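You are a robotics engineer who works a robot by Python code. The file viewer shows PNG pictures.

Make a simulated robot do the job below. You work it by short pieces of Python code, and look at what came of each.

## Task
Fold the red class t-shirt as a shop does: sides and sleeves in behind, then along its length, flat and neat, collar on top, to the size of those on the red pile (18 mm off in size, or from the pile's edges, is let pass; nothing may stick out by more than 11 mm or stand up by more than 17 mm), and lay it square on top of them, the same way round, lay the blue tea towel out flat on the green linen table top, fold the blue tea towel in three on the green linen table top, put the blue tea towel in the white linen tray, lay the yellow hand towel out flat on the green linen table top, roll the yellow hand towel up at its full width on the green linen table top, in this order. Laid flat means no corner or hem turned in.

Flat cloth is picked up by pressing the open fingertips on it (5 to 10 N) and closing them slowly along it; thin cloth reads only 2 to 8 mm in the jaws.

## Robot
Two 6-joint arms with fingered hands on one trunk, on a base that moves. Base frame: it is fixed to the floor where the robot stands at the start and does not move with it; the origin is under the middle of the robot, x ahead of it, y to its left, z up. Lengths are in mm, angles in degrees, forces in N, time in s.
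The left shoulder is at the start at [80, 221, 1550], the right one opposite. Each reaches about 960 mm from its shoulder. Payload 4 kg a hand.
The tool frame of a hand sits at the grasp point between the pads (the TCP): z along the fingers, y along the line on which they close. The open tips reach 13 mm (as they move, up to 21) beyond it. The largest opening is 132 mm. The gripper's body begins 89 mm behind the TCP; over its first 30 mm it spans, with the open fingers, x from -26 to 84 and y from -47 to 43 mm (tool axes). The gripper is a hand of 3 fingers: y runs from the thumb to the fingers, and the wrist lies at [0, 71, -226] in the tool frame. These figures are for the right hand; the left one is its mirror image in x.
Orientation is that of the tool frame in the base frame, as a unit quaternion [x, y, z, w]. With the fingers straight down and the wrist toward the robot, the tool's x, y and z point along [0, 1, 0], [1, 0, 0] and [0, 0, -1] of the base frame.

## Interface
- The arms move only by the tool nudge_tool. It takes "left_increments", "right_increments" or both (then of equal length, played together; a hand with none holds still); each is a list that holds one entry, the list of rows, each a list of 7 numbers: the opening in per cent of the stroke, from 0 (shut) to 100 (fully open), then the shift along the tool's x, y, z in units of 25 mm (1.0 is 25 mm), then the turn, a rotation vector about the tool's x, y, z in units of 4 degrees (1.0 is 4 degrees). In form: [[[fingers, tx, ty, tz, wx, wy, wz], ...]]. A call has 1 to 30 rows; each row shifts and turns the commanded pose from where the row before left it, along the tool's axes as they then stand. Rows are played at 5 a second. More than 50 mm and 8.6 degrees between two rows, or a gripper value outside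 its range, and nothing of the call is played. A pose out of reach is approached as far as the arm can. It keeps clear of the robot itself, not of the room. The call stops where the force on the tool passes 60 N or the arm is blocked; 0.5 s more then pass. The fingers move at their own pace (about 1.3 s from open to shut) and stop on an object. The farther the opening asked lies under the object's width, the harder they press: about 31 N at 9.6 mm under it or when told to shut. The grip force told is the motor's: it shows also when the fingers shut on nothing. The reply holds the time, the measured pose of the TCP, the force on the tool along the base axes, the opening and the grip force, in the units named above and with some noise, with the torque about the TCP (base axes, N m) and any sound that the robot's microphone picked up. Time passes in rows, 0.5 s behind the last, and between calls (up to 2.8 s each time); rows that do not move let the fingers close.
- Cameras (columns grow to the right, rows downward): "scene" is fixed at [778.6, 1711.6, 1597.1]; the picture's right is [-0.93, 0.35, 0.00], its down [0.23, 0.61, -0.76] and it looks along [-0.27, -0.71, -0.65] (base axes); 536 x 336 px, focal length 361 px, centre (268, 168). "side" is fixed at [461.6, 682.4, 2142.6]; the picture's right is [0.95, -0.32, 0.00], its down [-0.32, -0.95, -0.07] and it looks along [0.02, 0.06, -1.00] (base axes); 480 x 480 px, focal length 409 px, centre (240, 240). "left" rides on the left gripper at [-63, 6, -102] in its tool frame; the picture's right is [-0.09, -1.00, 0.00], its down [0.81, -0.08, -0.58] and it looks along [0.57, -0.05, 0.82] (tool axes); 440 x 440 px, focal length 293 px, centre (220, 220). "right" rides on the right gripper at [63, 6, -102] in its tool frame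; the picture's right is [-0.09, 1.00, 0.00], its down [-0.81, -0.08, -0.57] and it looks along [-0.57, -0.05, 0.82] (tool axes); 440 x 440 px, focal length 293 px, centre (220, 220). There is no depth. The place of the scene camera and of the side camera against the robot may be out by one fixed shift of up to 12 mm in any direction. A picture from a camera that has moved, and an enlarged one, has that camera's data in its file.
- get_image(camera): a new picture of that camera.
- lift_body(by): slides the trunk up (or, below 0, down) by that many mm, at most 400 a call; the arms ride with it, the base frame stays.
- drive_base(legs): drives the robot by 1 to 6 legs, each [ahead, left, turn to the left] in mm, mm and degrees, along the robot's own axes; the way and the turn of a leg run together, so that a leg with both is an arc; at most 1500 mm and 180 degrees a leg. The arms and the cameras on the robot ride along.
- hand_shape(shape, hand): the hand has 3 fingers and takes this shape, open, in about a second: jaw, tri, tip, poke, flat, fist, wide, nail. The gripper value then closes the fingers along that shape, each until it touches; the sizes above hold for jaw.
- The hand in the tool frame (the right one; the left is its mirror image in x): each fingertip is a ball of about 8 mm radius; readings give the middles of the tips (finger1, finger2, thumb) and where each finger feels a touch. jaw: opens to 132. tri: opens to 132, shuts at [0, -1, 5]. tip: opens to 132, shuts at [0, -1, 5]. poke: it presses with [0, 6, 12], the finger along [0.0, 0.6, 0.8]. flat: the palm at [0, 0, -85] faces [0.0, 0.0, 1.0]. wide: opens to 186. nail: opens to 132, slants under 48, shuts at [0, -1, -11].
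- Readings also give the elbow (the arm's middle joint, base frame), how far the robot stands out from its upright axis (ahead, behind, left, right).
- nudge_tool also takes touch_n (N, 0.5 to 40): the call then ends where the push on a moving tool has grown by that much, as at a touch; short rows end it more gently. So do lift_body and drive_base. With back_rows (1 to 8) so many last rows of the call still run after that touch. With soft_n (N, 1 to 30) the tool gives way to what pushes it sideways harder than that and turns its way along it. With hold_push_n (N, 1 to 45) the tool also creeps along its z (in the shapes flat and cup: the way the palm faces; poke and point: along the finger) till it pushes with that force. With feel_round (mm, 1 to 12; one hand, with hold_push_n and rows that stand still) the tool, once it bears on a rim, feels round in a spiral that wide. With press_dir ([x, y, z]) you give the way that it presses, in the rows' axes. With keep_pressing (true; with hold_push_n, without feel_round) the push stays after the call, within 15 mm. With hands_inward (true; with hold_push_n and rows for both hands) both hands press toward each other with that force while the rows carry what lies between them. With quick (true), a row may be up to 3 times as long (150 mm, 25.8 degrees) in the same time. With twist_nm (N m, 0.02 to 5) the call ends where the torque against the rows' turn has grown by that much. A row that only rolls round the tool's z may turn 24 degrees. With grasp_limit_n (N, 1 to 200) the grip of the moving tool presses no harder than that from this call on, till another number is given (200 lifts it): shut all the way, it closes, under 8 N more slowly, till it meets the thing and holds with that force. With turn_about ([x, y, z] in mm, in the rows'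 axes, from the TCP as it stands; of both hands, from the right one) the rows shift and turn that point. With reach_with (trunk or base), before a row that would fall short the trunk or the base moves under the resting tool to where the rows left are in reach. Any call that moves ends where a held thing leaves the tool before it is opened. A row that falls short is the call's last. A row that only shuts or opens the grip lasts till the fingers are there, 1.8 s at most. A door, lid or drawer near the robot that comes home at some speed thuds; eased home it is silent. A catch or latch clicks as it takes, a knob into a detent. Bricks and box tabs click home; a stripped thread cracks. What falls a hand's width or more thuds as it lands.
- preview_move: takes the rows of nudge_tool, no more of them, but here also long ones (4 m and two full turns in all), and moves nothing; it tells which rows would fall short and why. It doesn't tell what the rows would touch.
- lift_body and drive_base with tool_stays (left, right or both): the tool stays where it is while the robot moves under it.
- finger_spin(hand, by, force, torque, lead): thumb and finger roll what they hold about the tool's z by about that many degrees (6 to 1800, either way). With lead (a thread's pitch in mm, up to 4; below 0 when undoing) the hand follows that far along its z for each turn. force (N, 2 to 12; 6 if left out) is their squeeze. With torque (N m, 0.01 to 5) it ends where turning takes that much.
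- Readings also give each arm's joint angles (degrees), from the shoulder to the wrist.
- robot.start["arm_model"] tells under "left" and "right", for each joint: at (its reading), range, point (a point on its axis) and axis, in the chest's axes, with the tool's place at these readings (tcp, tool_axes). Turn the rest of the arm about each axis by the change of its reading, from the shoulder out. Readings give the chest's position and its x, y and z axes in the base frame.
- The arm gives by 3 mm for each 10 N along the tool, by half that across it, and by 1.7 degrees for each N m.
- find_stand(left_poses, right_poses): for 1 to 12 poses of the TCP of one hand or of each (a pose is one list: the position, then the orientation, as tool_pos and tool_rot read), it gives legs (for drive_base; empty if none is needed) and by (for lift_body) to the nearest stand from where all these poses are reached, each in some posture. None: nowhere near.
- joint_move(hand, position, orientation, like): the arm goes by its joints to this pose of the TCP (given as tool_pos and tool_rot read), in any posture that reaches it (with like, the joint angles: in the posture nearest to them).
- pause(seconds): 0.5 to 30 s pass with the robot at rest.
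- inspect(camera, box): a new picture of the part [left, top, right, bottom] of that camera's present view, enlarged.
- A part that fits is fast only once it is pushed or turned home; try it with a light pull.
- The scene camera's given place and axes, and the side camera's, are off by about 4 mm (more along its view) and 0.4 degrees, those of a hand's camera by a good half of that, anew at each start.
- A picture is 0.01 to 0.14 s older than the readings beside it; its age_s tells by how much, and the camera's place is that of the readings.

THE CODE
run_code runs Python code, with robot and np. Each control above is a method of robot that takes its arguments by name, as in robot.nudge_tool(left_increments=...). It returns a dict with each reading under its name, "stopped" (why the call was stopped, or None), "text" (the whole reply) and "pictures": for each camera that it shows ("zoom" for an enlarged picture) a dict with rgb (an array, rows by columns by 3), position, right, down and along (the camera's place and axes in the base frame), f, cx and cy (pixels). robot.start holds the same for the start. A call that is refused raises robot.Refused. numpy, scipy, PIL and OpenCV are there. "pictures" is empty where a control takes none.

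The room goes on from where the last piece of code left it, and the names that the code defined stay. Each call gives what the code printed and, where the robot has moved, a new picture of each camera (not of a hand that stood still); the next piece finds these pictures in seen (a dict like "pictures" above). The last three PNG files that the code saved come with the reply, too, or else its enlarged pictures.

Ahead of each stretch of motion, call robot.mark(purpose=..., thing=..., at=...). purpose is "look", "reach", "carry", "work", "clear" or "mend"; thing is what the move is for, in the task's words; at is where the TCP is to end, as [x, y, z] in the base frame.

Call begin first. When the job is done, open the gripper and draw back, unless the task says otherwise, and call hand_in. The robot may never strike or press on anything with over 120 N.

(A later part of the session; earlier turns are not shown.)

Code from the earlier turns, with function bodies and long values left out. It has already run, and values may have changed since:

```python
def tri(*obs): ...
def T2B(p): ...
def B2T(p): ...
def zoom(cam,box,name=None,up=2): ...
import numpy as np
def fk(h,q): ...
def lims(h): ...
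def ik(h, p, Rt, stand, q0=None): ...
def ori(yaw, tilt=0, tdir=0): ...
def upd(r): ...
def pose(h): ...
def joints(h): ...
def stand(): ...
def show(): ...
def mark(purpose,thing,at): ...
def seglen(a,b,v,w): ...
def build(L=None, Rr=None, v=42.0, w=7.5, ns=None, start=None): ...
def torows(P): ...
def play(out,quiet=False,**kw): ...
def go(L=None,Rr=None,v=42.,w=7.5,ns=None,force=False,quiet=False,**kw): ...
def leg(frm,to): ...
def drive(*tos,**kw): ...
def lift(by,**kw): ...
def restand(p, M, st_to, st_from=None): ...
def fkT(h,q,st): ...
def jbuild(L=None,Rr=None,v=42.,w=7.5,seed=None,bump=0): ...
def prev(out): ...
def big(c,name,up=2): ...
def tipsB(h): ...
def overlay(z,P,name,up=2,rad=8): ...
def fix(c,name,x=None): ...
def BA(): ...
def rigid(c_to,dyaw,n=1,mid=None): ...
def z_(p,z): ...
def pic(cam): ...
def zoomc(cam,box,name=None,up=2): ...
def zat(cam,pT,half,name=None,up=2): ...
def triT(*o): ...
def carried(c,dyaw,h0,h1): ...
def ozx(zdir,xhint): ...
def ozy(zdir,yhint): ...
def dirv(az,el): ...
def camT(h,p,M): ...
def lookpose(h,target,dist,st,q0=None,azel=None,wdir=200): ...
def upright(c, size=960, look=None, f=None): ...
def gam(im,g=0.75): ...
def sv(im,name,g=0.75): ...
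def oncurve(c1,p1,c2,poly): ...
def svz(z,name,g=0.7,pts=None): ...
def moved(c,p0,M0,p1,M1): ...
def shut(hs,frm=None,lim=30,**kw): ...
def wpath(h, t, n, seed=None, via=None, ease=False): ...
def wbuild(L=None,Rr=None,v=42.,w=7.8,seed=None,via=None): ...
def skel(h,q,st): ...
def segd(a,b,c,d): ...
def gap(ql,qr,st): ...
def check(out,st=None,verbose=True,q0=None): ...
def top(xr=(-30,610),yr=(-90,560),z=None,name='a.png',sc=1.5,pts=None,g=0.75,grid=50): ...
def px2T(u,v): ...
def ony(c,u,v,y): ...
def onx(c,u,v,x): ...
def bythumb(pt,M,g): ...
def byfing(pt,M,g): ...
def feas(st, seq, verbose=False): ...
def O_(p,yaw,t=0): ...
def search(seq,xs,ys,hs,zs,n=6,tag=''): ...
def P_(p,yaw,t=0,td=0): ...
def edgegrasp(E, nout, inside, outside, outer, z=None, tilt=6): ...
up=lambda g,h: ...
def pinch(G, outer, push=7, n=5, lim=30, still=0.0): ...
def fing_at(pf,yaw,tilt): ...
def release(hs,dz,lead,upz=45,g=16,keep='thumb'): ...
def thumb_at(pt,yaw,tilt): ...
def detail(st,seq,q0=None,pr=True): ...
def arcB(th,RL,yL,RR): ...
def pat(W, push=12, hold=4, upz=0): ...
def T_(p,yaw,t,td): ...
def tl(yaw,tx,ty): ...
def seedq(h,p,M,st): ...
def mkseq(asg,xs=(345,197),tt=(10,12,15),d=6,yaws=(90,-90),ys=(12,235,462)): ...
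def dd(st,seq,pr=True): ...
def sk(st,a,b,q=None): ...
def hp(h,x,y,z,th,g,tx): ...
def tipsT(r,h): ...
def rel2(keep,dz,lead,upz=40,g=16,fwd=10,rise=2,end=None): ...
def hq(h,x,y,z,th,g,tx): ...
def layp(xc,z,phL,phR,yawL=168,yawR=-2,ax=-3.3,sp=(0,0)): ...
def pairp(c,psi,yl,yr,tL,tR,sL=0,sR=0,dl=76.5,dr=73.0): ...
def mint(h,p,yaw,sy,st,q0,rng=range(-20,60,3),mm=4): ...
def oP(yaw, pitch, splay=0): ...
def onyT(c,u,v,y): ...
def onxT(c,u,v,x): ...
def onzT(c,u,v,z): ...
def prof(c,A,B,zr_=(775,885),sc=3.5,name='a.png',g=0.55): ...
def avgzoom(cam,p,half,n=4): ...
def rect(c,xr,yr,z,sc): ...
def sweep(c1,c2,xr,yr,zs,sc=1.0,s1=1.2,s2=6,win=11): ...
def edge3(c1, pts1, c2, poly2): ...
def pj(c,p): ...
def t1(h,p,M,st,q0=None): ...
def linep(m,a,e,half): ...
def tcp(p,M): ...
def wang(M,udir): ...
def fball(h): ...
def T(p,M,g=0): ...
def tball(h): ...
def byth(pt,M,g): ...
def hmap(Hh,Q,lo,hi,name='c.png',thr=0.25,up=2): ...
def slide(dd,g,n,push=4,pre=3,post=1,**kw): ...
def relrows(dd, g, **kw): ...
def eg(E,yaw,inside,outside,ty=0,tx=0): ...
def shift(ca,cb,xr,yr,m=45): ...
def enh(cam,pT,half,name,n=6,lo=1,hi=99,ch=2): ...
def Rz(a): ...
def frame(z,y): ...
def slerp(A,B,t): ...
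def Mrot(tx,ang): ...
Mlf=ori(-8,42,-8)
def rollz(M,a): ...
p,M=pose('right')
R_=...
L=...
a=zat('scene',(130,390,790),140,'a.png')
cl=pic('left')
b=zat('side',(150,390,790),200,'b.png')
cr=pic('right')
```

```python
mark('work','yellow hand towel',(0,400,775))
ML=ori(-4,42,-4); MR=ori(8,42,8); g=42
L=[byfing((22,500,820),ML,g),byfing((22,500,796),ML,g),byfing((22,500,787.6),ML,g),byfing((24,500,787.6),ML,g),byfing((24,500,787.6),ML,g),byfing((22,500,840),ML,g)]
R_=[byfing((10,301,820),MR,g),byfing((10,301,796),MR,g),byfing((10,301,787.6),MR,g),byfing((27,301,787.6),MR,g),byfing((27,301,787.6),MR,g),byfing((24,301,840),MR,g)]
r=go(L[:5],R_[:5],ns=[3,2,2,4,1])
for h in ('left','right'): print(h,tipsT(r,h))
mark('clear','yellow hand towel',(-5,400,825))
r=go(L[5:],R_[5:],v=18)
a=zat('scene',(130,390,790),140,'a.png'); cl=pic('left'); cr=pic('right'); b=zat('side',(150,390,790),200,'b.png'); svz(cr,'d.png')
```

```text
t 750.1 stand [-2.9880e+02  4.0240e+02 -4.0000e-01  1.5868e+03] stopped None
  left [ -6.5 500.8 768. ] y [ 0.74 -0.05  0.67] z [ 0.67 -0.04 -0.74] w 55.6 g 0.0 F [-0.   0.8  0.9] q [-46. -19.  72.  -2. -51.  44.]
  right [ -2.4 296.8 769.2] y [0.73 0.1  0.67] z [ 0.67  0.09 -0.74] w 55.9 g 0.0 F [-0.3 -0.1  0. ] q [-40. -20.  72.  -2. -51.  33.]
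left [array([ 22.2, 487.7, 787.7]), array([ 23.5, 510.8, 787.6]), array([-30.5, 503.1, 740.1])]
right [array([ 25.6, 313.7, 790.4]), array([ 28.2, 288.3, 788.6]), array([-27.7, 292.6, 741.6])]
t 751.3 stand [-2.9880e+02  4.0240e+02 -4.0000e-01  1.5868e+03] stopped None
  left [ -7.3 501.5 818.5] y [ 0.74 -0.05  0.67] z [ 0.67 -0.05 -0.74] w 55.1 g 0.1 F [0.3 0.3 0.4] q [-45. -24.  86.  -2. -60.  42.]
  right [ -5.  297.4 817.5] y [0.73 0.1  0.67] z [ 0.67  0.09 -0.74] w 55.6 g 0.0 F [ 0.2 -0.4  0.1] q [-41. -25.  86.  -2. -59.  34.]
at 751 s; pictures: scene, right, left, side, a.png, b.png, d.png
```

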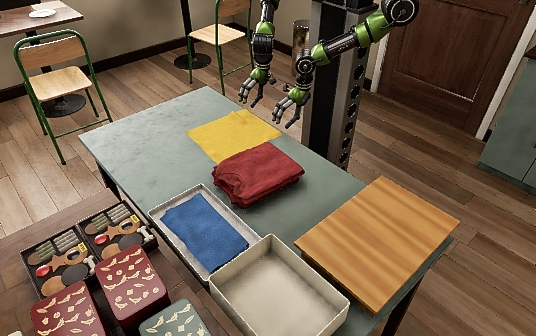

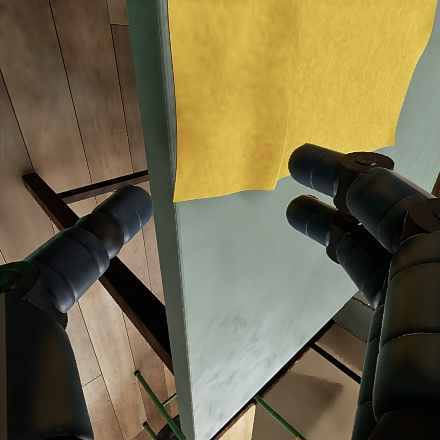

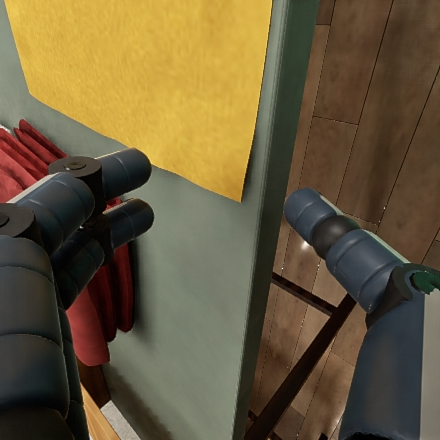

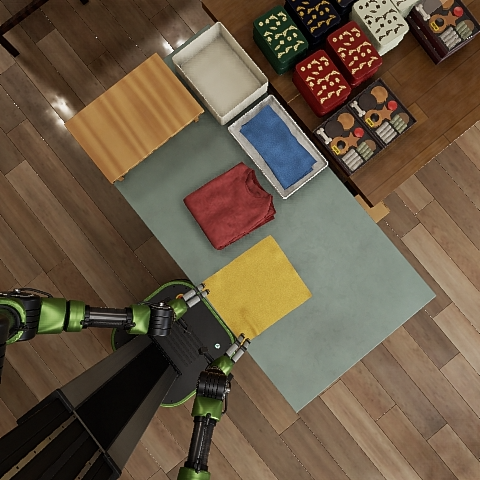

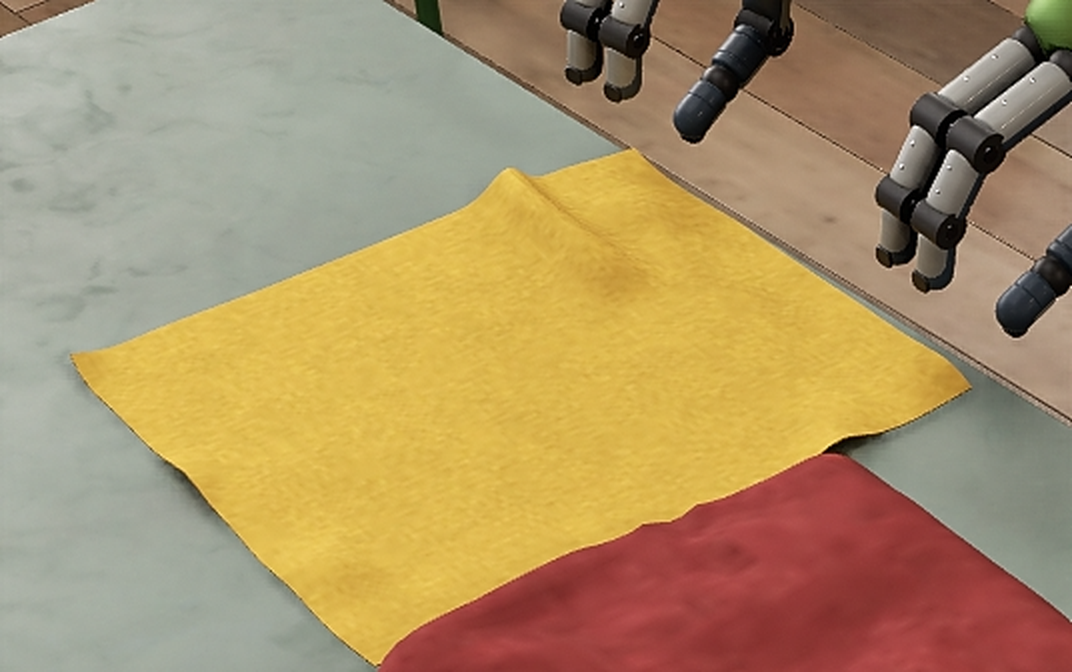

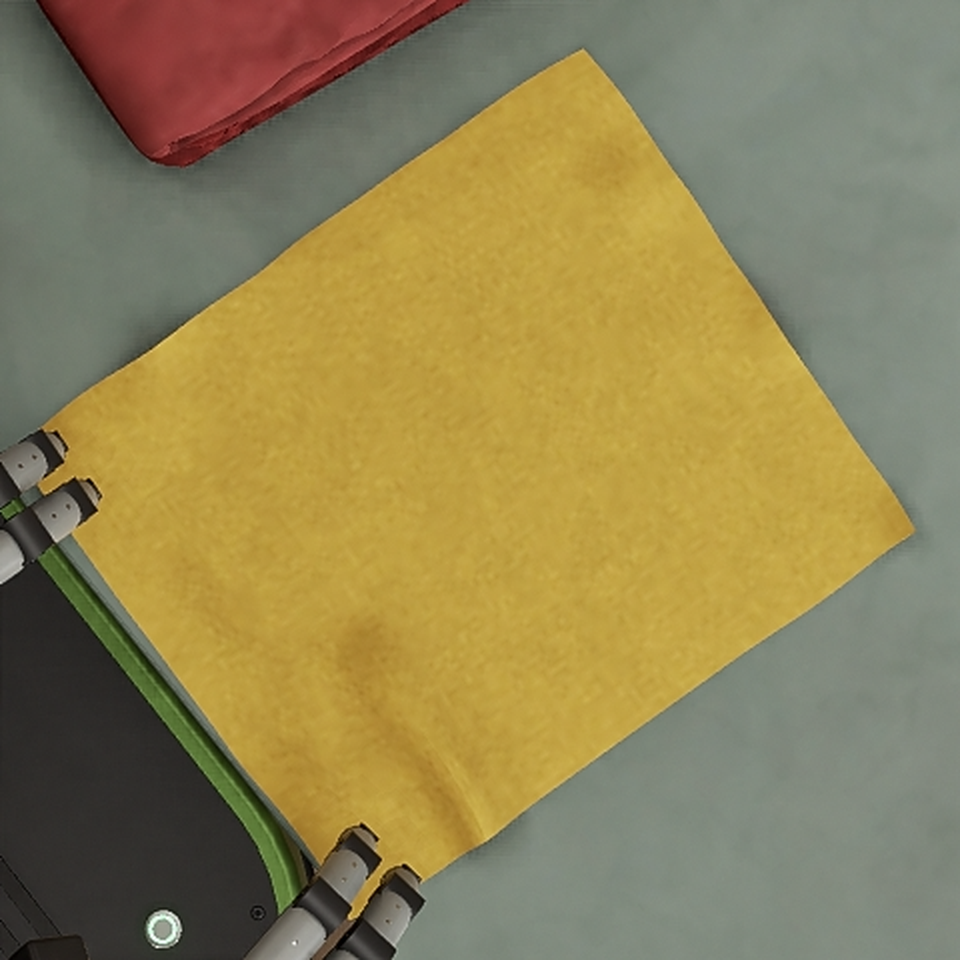

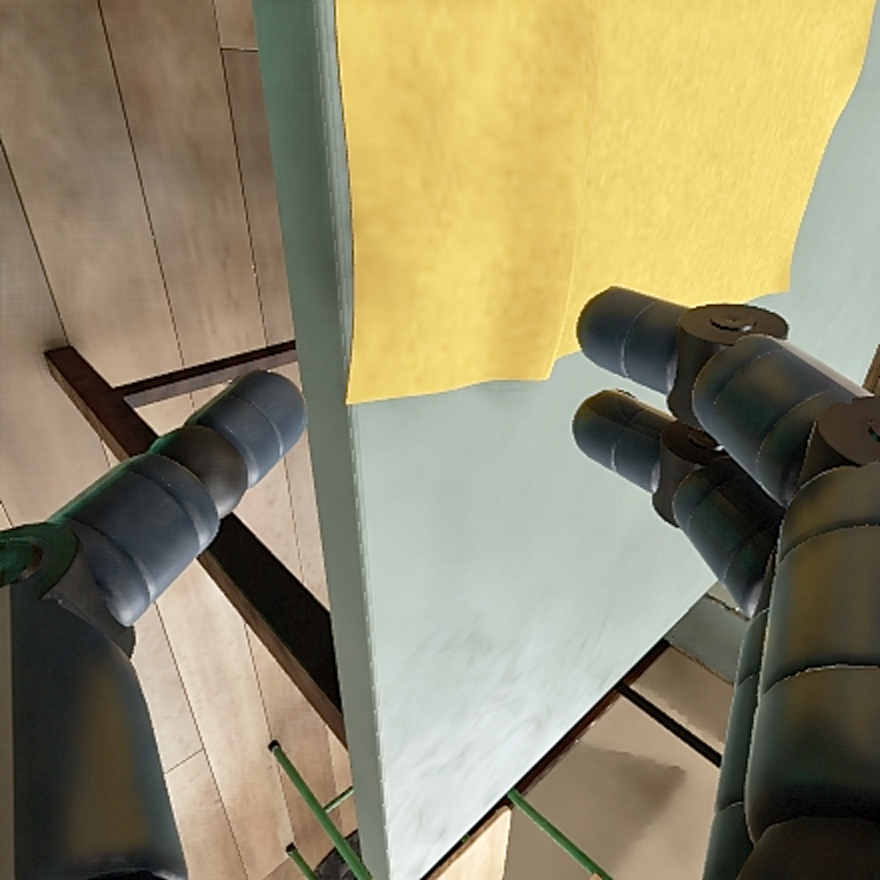

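```python
mark('mend','yellow hand towel',(290,290,805))
M=ori(4,18,4); g=30
R_=[byfing((40,300,860),ori(8,38,8),36),bythumb((200,292,850),M,g),bythumb((252,288,815),M,g),bythumb((254,288,797),M,g)]
r=go(None,R_,v=[22,36,22,10],quiet=True)
r=relrows({'right':[(0,0,-3)]*4},g,touch_n=2.0); print(tipsT(r,'right'))
```

```text
right rows 13 err (16.9, 13) margin (10, 11, [-13.0, 38.0, 12.0, 3.0, -71.0, 7.0]) jump 22 qend [-13.  37.  12.   4. -68.   7.]
gap (35, 4, 4, 1)
Traceback (most recent call last):
  File "code337", line 4, in <module>
    r=go(None,R_,v=[22,36,22,10],quiet=True)
Exception: out of reach by my model
at 751 s; pictures: none, as the robot has not moved
```

```python
M=ori(4,36,4); g=20
R_=[byfing((40,300,865),ori(8,40,8),34),bythumb((190,292,845),M,g),bythumb((248,288,815),M,g),bythumb((250,288,797),M,g)]
r=go(None,R_,v=[22,36,22,10],quiet=True)
r=relrows({'right':[(0,0,-3)]*4},g,touch_n=2.0); print(tipsT(r,'right'))
```

```text
t 755.9 stand [-2.9880e+02  4.0240e+02 -4.0000e-01  1.5873e+03] stopped stopped in row 4 (right hand): the force on the tool changed by as much as was asked; the commanded pose now lies on the row's line, as far along as the tool got
  left [ -5.8 501.9 819.1] y [ 0.74 -0.06  0.67] z [ 0.67 -0.05 -0.74] w 55.1 g 0.0 F [0.3 0.3 0.1] q [-46. -24.  86.  -2. -60.  42.]
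  right [266.4 288.3 806.7] y [0.81 0.06 0.59] z [ 0.58  0.04 -0.81] w 25.8 g 0.1 F [-0.1  0.1  2.6] q [-14.  18.  41.   1. -63.   9.]
[array([285.5, 301.7, 814.7]), array([287.3, 277.5, 815.1]), array([251.5, 287.4, 790.3])]
at 756 s; pictures: scene, right, side
```

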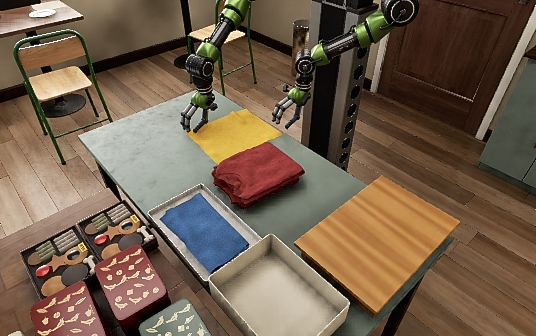

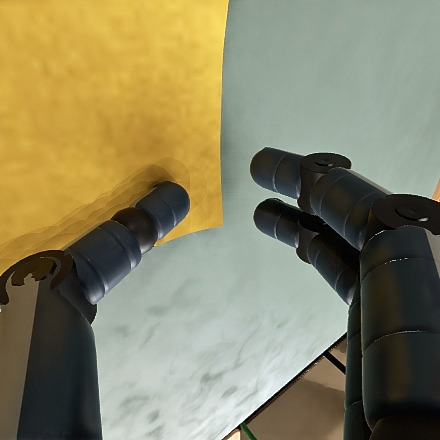

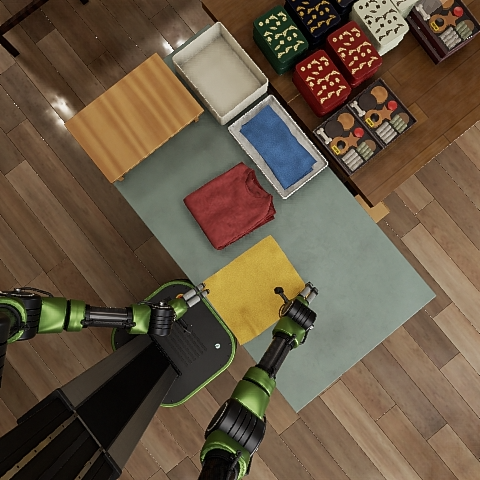

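```python
r=relrows({'right':[(4.6,1.4,-0.1)]*5+[(0,0,6),(0,0,20)]},g)
mark('clear','yellow hand towel',(-5,300,820))
r=go(None,[byfing((150,300,875),ori(6,40,6),32),byfing((28,302,842),ori(8,42,8),42)],v=[34,30])
a=zat('scene',(130,390,790),140,'a.png'); cl=pic('left'); cr=pic('right'); b=zat('side',(150,390,790),200,'b.png'); svz(cr,'d.png')
```

```text
t 757.9 stand [-2.987e+02  4.023e+02 -4.000e-01  1.586e+03] stopped None
  left [ -6.4 501.9 819.3] y [ 0.74 -0.06  0.67] z [ 0.67 -0.05 -0.74] w 55.1 g 0.0 F [-0.2  0.2  0.4] q [-46. -24.  86.  -2. -60.  42.]
  right [286.7 297.4 831.2] y [0.81 0.06 0.58] z [ 0.58  0.04 -0.81] w 27.6 g 0.0 F [0.1 0.1 0.1] q [-14.  19.  44.   1. -67.  10.]
t 760.5 stand [-2.9880e+02  4.0240e+02 -4.0000e-01  1.5879e+03] stopped None
  left [ -6.3 502.5 819.8] y [ 0.74 -0.06  0.67] z [ 0.67 -0.05 -0.74] w 55.1 g 0.1 F [-0.1 -0.1  0.5] q [-46. -24.  86.  -2. -60.  42.]
  right [ -1.1 295.1 821.3] y [0.74 0.1  0.67] z [ 0.66  0.09 -0.74] w 55.0 g 0.0 F [ 0.5 -0.6 -0.2] q [-39. -25.  87.  -1. -60.  31.]
at 761 s; pictures: scene, right, side, a.png, b.png, d.png
```

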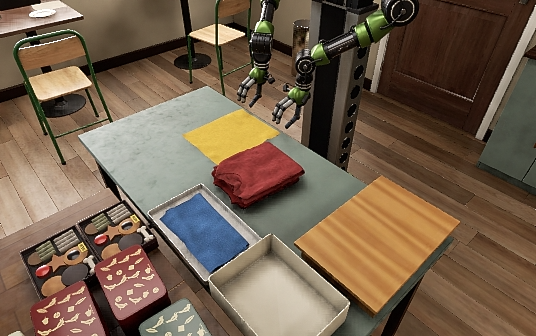

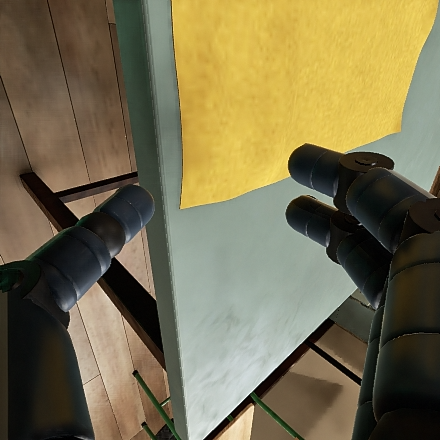

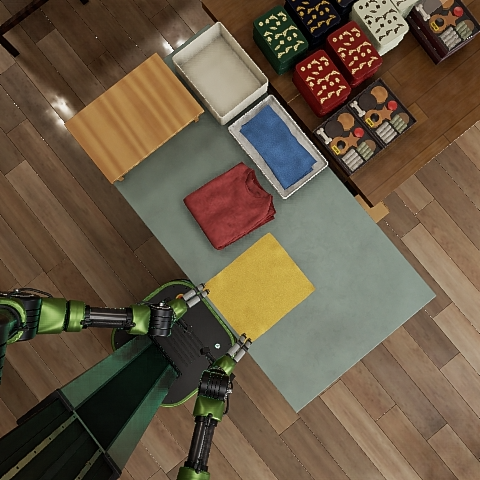

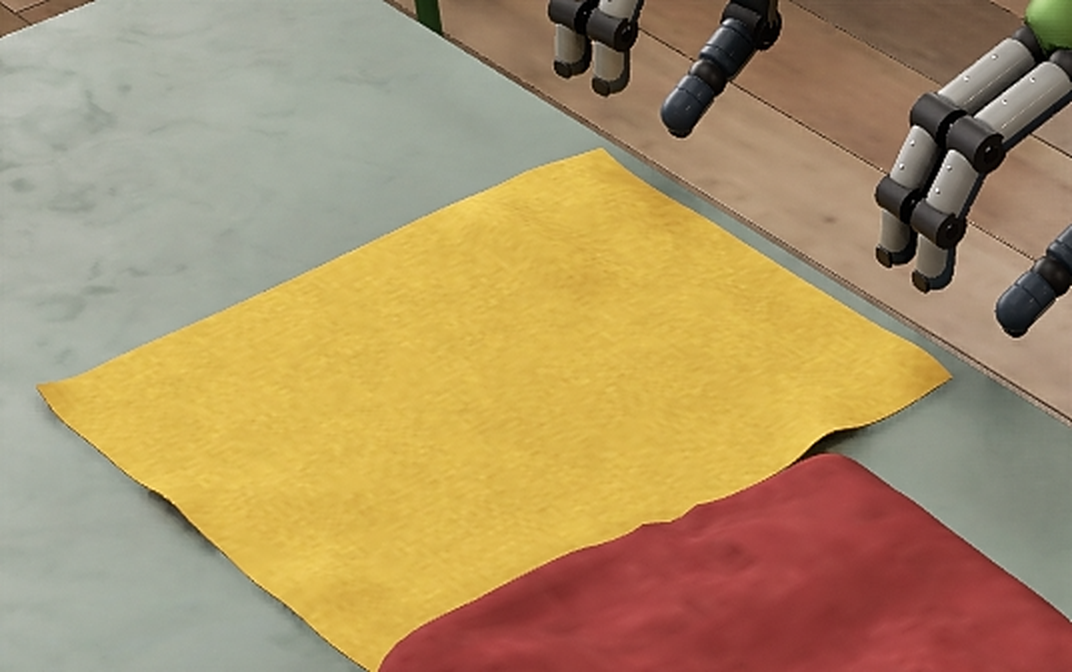

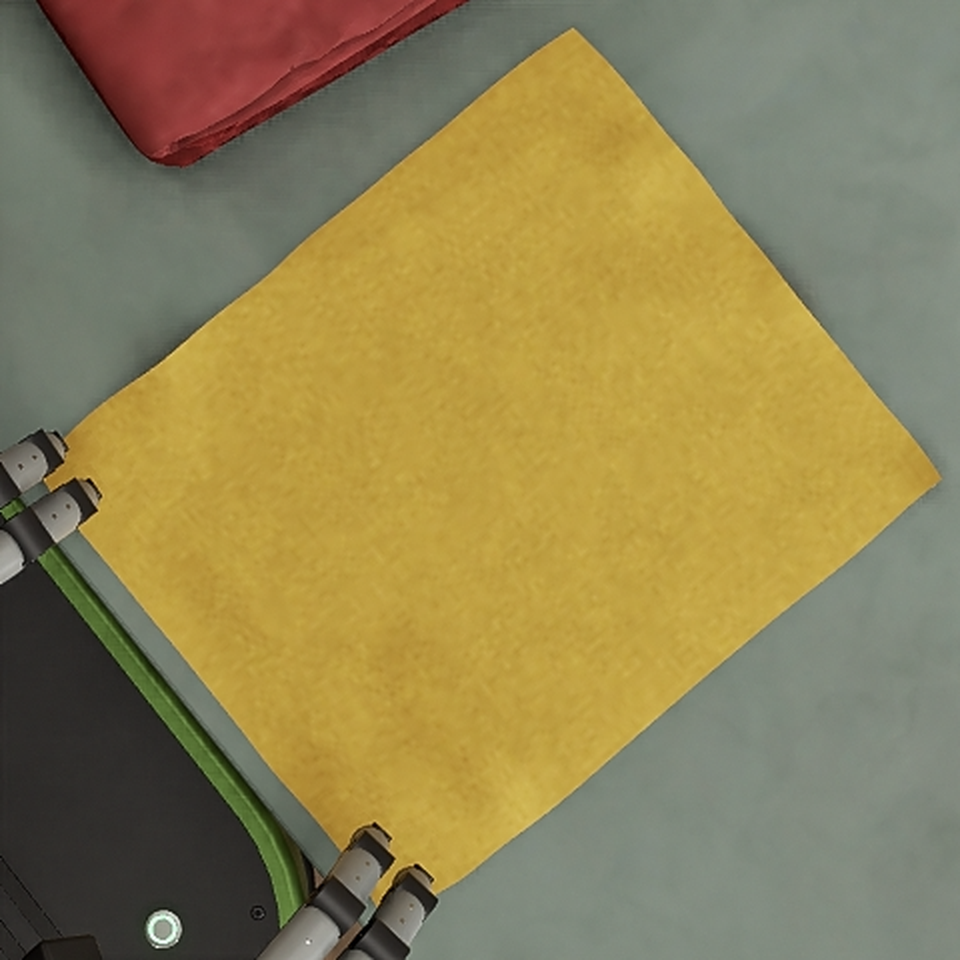

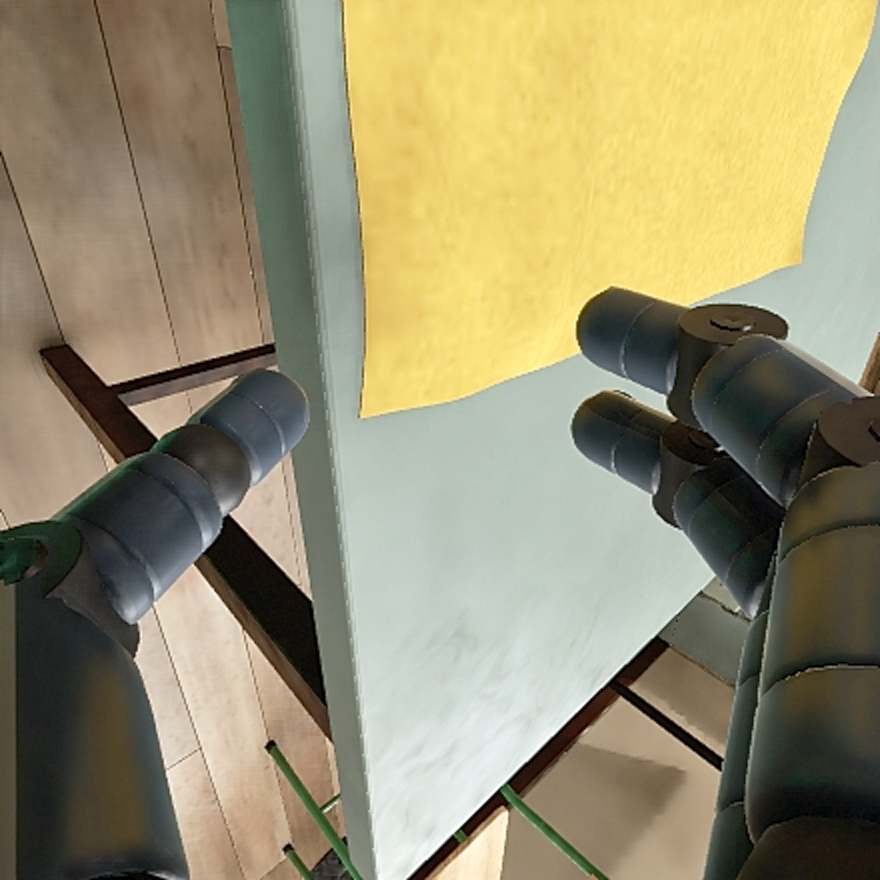

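```python
svz(cl,'c.png')
print('NL',triT((a,952,378),(cl,494,393)) if 0 else onzT(a,952,378,783),'NR',triT((a,603,148),(cr,361,418)),'FL',onzT(b,573,28,782),'FR',triT((a,37,385),(b,941,480)))
print('hem',[onzT(b,*uv,783) for uv in [(45,483),(120,583),(220,703),(330,837)]],[onzT(cr,*uv,783) for uv in [(366,330),(355,170),(343,10)]])
print('edge',onzT(cr,335,418,780),onzT(cr,300,100,780))
print('sides',onzT(b,160,362,783),onzT(b,400,162,783),onzT(b,500,845,783),onzT(b,750,643,783))
q0={h:np.array(joints(h),float) for h in('left','right')}
for bx,cz in [(-299,1587),(-299,1540),(-360,1587),(-360,1550),(-420,1560)]:
    s=(bx,402.4,-0.4,cz); o=[]
    for x,z,tx in [(-12,785,42),(20,830,10),(45,800,0),(45,800,-8),(45,800,-14),(130,815,30),(260,820,40),(260,820,55)]:
        k=sk(s,T((x,492,z),tl(4,tx,-2))[:2],T((x,292,z),tl(-4,tx,2))[:2],q0)
        o.append((max(k[0][0][1],k[0][1][1]),min(k[0][0][2],k[0][1][2]),k[1][0]))
    print(bx,cz,o)
```

```text
NL [ 14.2 515.2 783. ] NR (array([  7.2, 274.5, 780.7]), [1.2, 1.2]) FL [299.4 514.1 782. ] FR (array([299.7, 271.6, 785.9]), [0.3, 0.3])
hem [array([  8. , 504.1, 783. ]), array([  6.6, 452.2, 783. ]), array([  8.2, 387.6, 783. ]), array([  9.4, 316.3, 783. ])] [array([  9.9, 298.7, 783. ]), array([  9.4, 335.8, 783. ]), array([  8.8, 364.5, 783. ])]
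edge [4.000e-01 2.755e+02 7.800e+02] [ -1.  349.1 780. ]
sides [ 76.7 513.4 783. ] [207.2 515.7 783. ] [ 62.2 269.7 783. ] [195.2 269.  783. ]
-299 1587 [(0, 42, 29), (0, 16, 29), (0, 14, 29), (0, 10, 29), (0, 10, 29), (0, 38, 29), (0, 51, 29), (0, 52, 28)]
-299 1540 [(0, 38, 29), (0, 9, 29), (0, 5, 29), (1, 0, 29), (11, 0, 25), (0, 30, 29), (0, 42, 29), (0, 61, 28)]
-360 1587 [(0, 49, 29), (0, 16, 29), (0, 17, 29), (0, 19, 29), (14, 10, 33), (0, 39, 29), (0, 28, 29), (0, 34, 28)]
-360 1550 [(0, 45, 29), (0, 9, 29), (0, 8, 29), (0, 5, 29), (0, 7, 29), (0, 32, 29), (0, 47, 29), (0, 51, 28)]
-420 1560 [(0, 53, 29), (0, 12, 29), (0, 17, 29), (10, 10, 32), (26, 10, 37), (0, 36, 29), (10, 10, 33), (0, 17, 28)]
at 761 s; pictures: c.png
```

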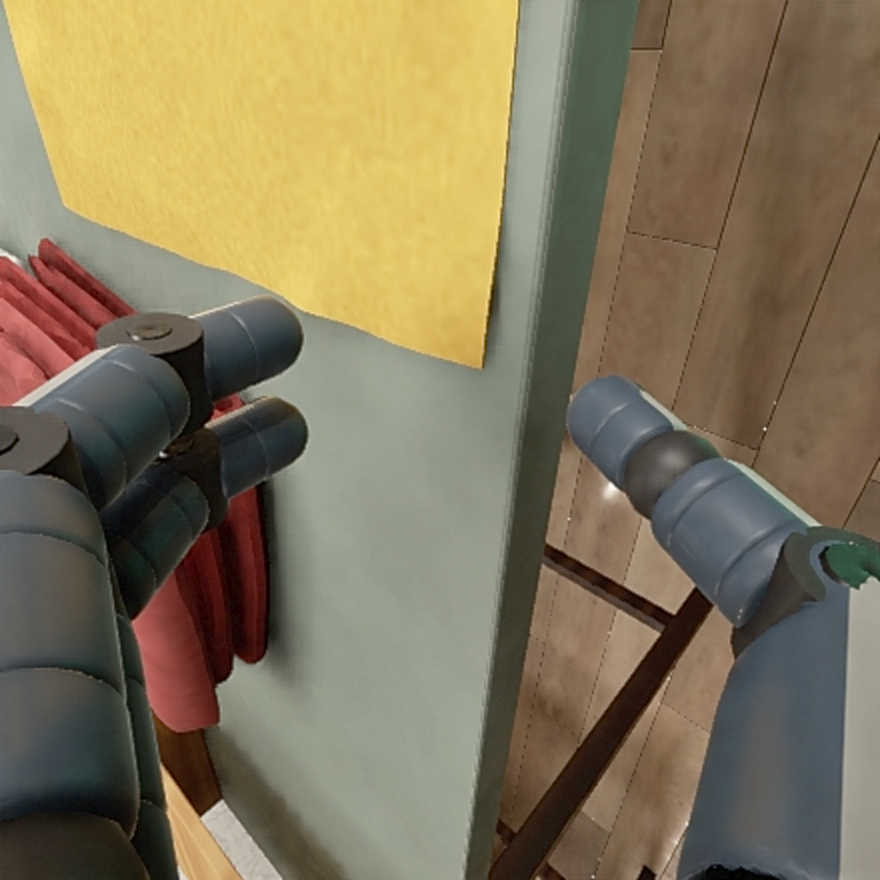

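```python
mark('reach','yellow hand towel',(-16,392,786))
YL,YR=492,293
def both(f):  # f(side sign,y) -> waypoint list
    return f(1,YL),f(-1,YR)
def Mh(s,tx): return tl(3*s,tx,-1.2*s)
L,R_=both(lambda s,y:[byfing((31,y,812),Mh(s,42),38),byfing((31,y,794),Mh(s,42),38),byfing((31,y,787.3+(0 if s>0 else -0.8)),Mh(s,42),38)])
r=go(L,R_,v=[18,12,4],force=True,grasp_limit_n=7)
for h in ('left','right'): print(h,tipsT(r,h))
```

```text
t 762.4 stand [-2.988e+02  4.024e+02 -4.000e-01  1.588e+03] stopped None
  left [  4.1 489.5 769.5] y [0.74 0.06 0.67] z [ 0.67 -0.02 -0.74] w 51.2 g 0.1 F [-0.4 -0.1  4.3] q [-46. -17.  71.   1. -50.  48.]
  right [  3.  296.7 769.3] y [ 0.74 -0.06  0.67] z [ 0.67  0.02 -0.74] w 51.5 g 0.1 F [ 0.7 -0.4  2.9] q [-40. -19.  72.   2. -50.  40.]
left [array([ 32. , 479.3, 788.8]), array([ 33.2, 504.2, 789. ]), array([-18.2, 487.5, 743.1])]
right [array([ 31.2, 306.1, 788. ]), array([ 32.2, 282.9, 787.8]), array([-19.1, 299.4, 744.5])]
at 762 s; pictures: scene, right, left, side
```

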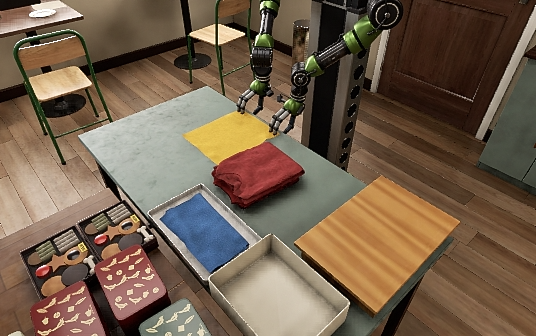

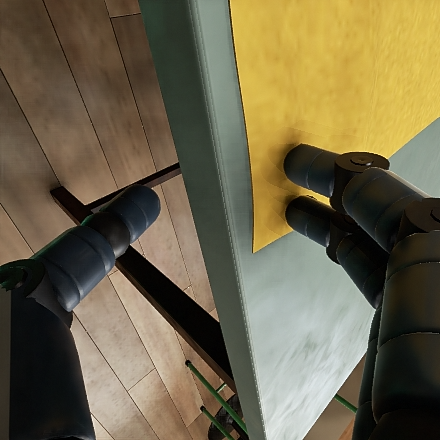

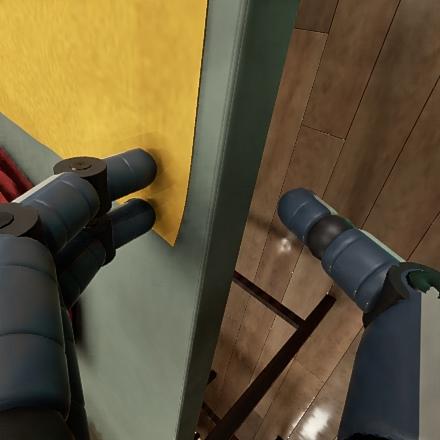

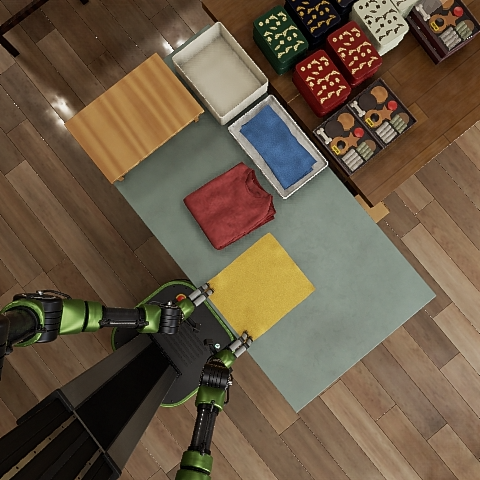

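```python
z0={1:788.9,-1:787.9}; yy={1:491.7,-1:294.5}
L,R_=both(lambda s,y:[byfing((8,yy[s],z0[s]),Mh(s,42),14),byfing((-3,yy[s],z0[s]),Mh(s,42),4),byfing((-9,yy[s],z0[s]+0.8),Mh(s,42),0),byfing((-9,yy[s],z0[s]+1),Mh(s,42),0)])
r=go(L,R_,ns=[6,4,3,4],force=True,grasp_limit_n=7)
for h in ('left','right'): print(h,tipsT(r,h))
cl=pic('left'); cr=pic('right'); svz(cl,'c.png'); svz(cr,'d.png'); a=zat('scene',(20,392,790),110,'a.png')
```

```text
t 766.0 stand [-2.9880e+02  4.0240e+02 -4.0000e-01  1.5862e+03] stopped None
  left [-17.5 490.6 788.4] y [0.74 0.06 0.67] z [ 0.67 -0.02 -0.74] w 0.0 g 7.2 F [0.  0.3 5.6] q [-51. -22.  78.   0. -52.  53.]
  right [-19.9 294.  786.4] y [ 0.74 -0.06  0.67] z [ 0.67  0.02 -0.74] w 5.9 g 6.9 F [-0.5 -0.   2.3] q [-45. -23.  78.   1. -52.  45.]
left [array([ -7.7, 478.7, 789.8]), array([ -8.2, 503. , 787.9]), array([-17.4, 490. , 781.1])]
right [array([-11.3, 305.2, 789.3]), array([-10.4, 280.7, 788.9]), array([-23.3, 294.5, 779.8])]
at 766 s; pictures: scene, right, left, side, c.png, d.png, a.png
```

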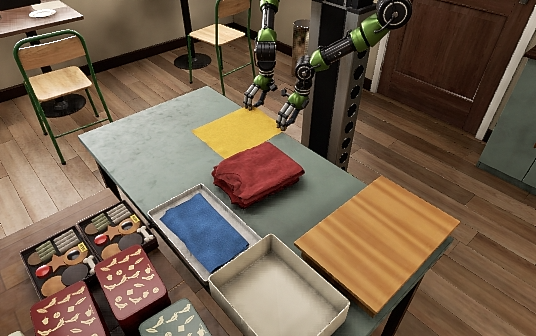

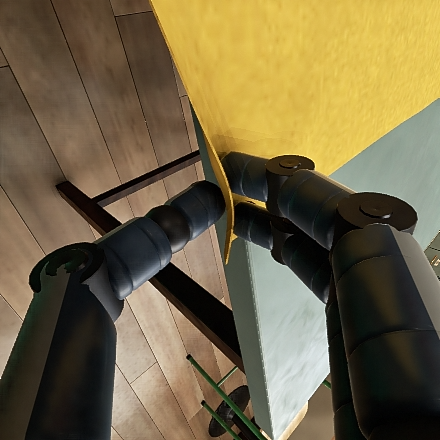

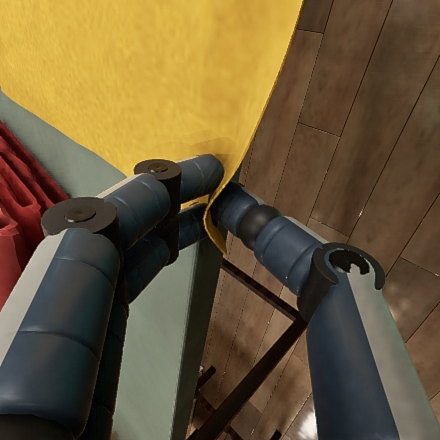

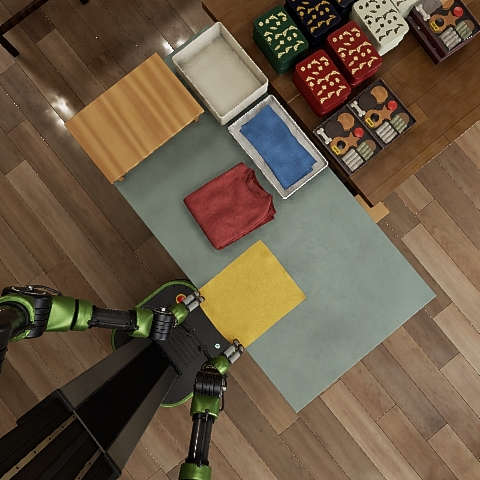

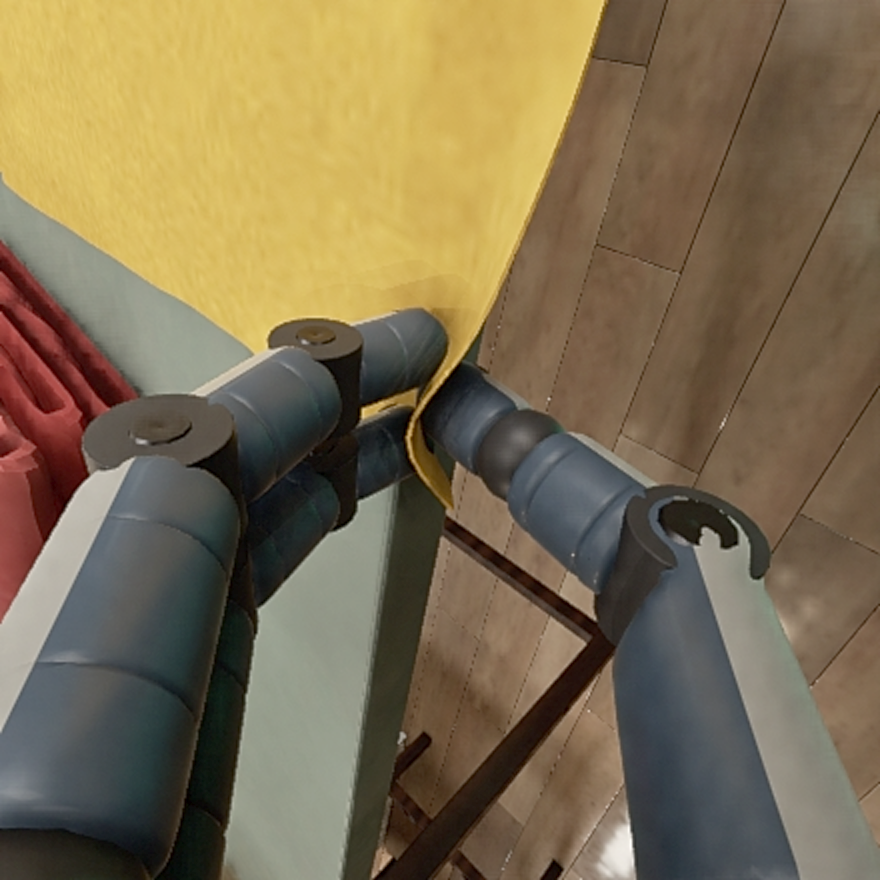

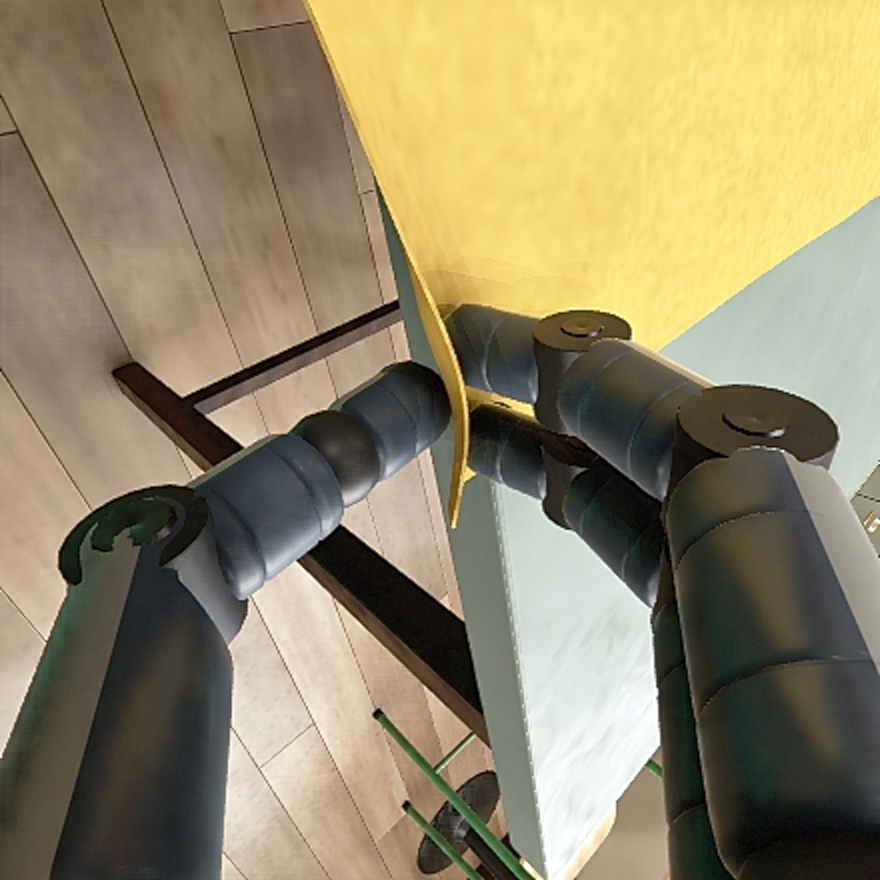

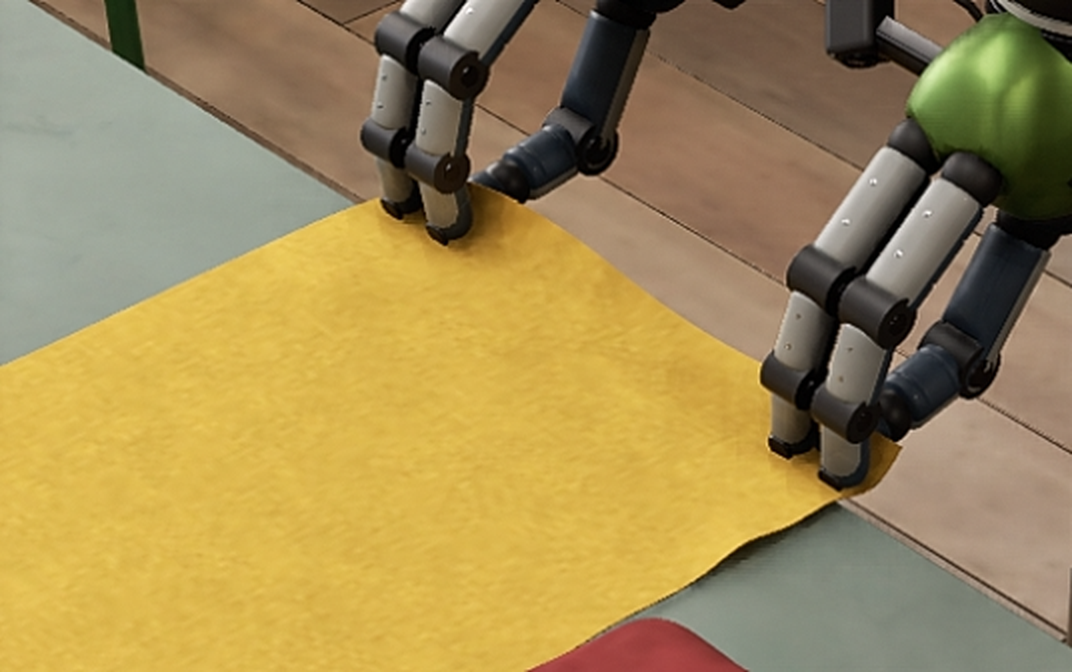

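```python
mark('work','yellow hand towel',(43,392,818))
yy={1:490.7,-1:294.3}
W=[(-14,792,42),(2,811,29),(19,827,14),(33,826,2),(43,815,-6)]
L,R_=both(lambda s,y:[T((x,yy[s],z),Mh(s,tx),0) for x,z,tx in W])
r=go(L,R_,v=8,w=4,force=True)
a=zat('scene',(40,440,800),70,'a.png'); b=zat('side',(120,392,790),180,'b.png'); cr=pic('right'); svz(cr,'d.png')
```

```text
t 770.8 stand [-2.9880e+02  4.0240e+02 -4.0000e-01  1.5868e+03] stopped None
  left [ 41.9 491.9 817.9] y [ 0.99  0.06 -0.11] z [-0.11 -0.03 -0.99] w 0.0 g 7.2 F [-0.5 -0.2 -0.4] q [ -19.    7.   57.   18. -107.   21.]
  right [ 44.8 294.7 821.3] y [ 0.99 -0.06 -0.1 ] z [-0.1   0.02 -0.99] w 3.2 g 6.9 F [-0.3  0.   0.1] q [ -16.    6.   59.   15. -108.   18.]
at 771 s; pictures: scene, right, left, side, a.png, b.png, d.png
```

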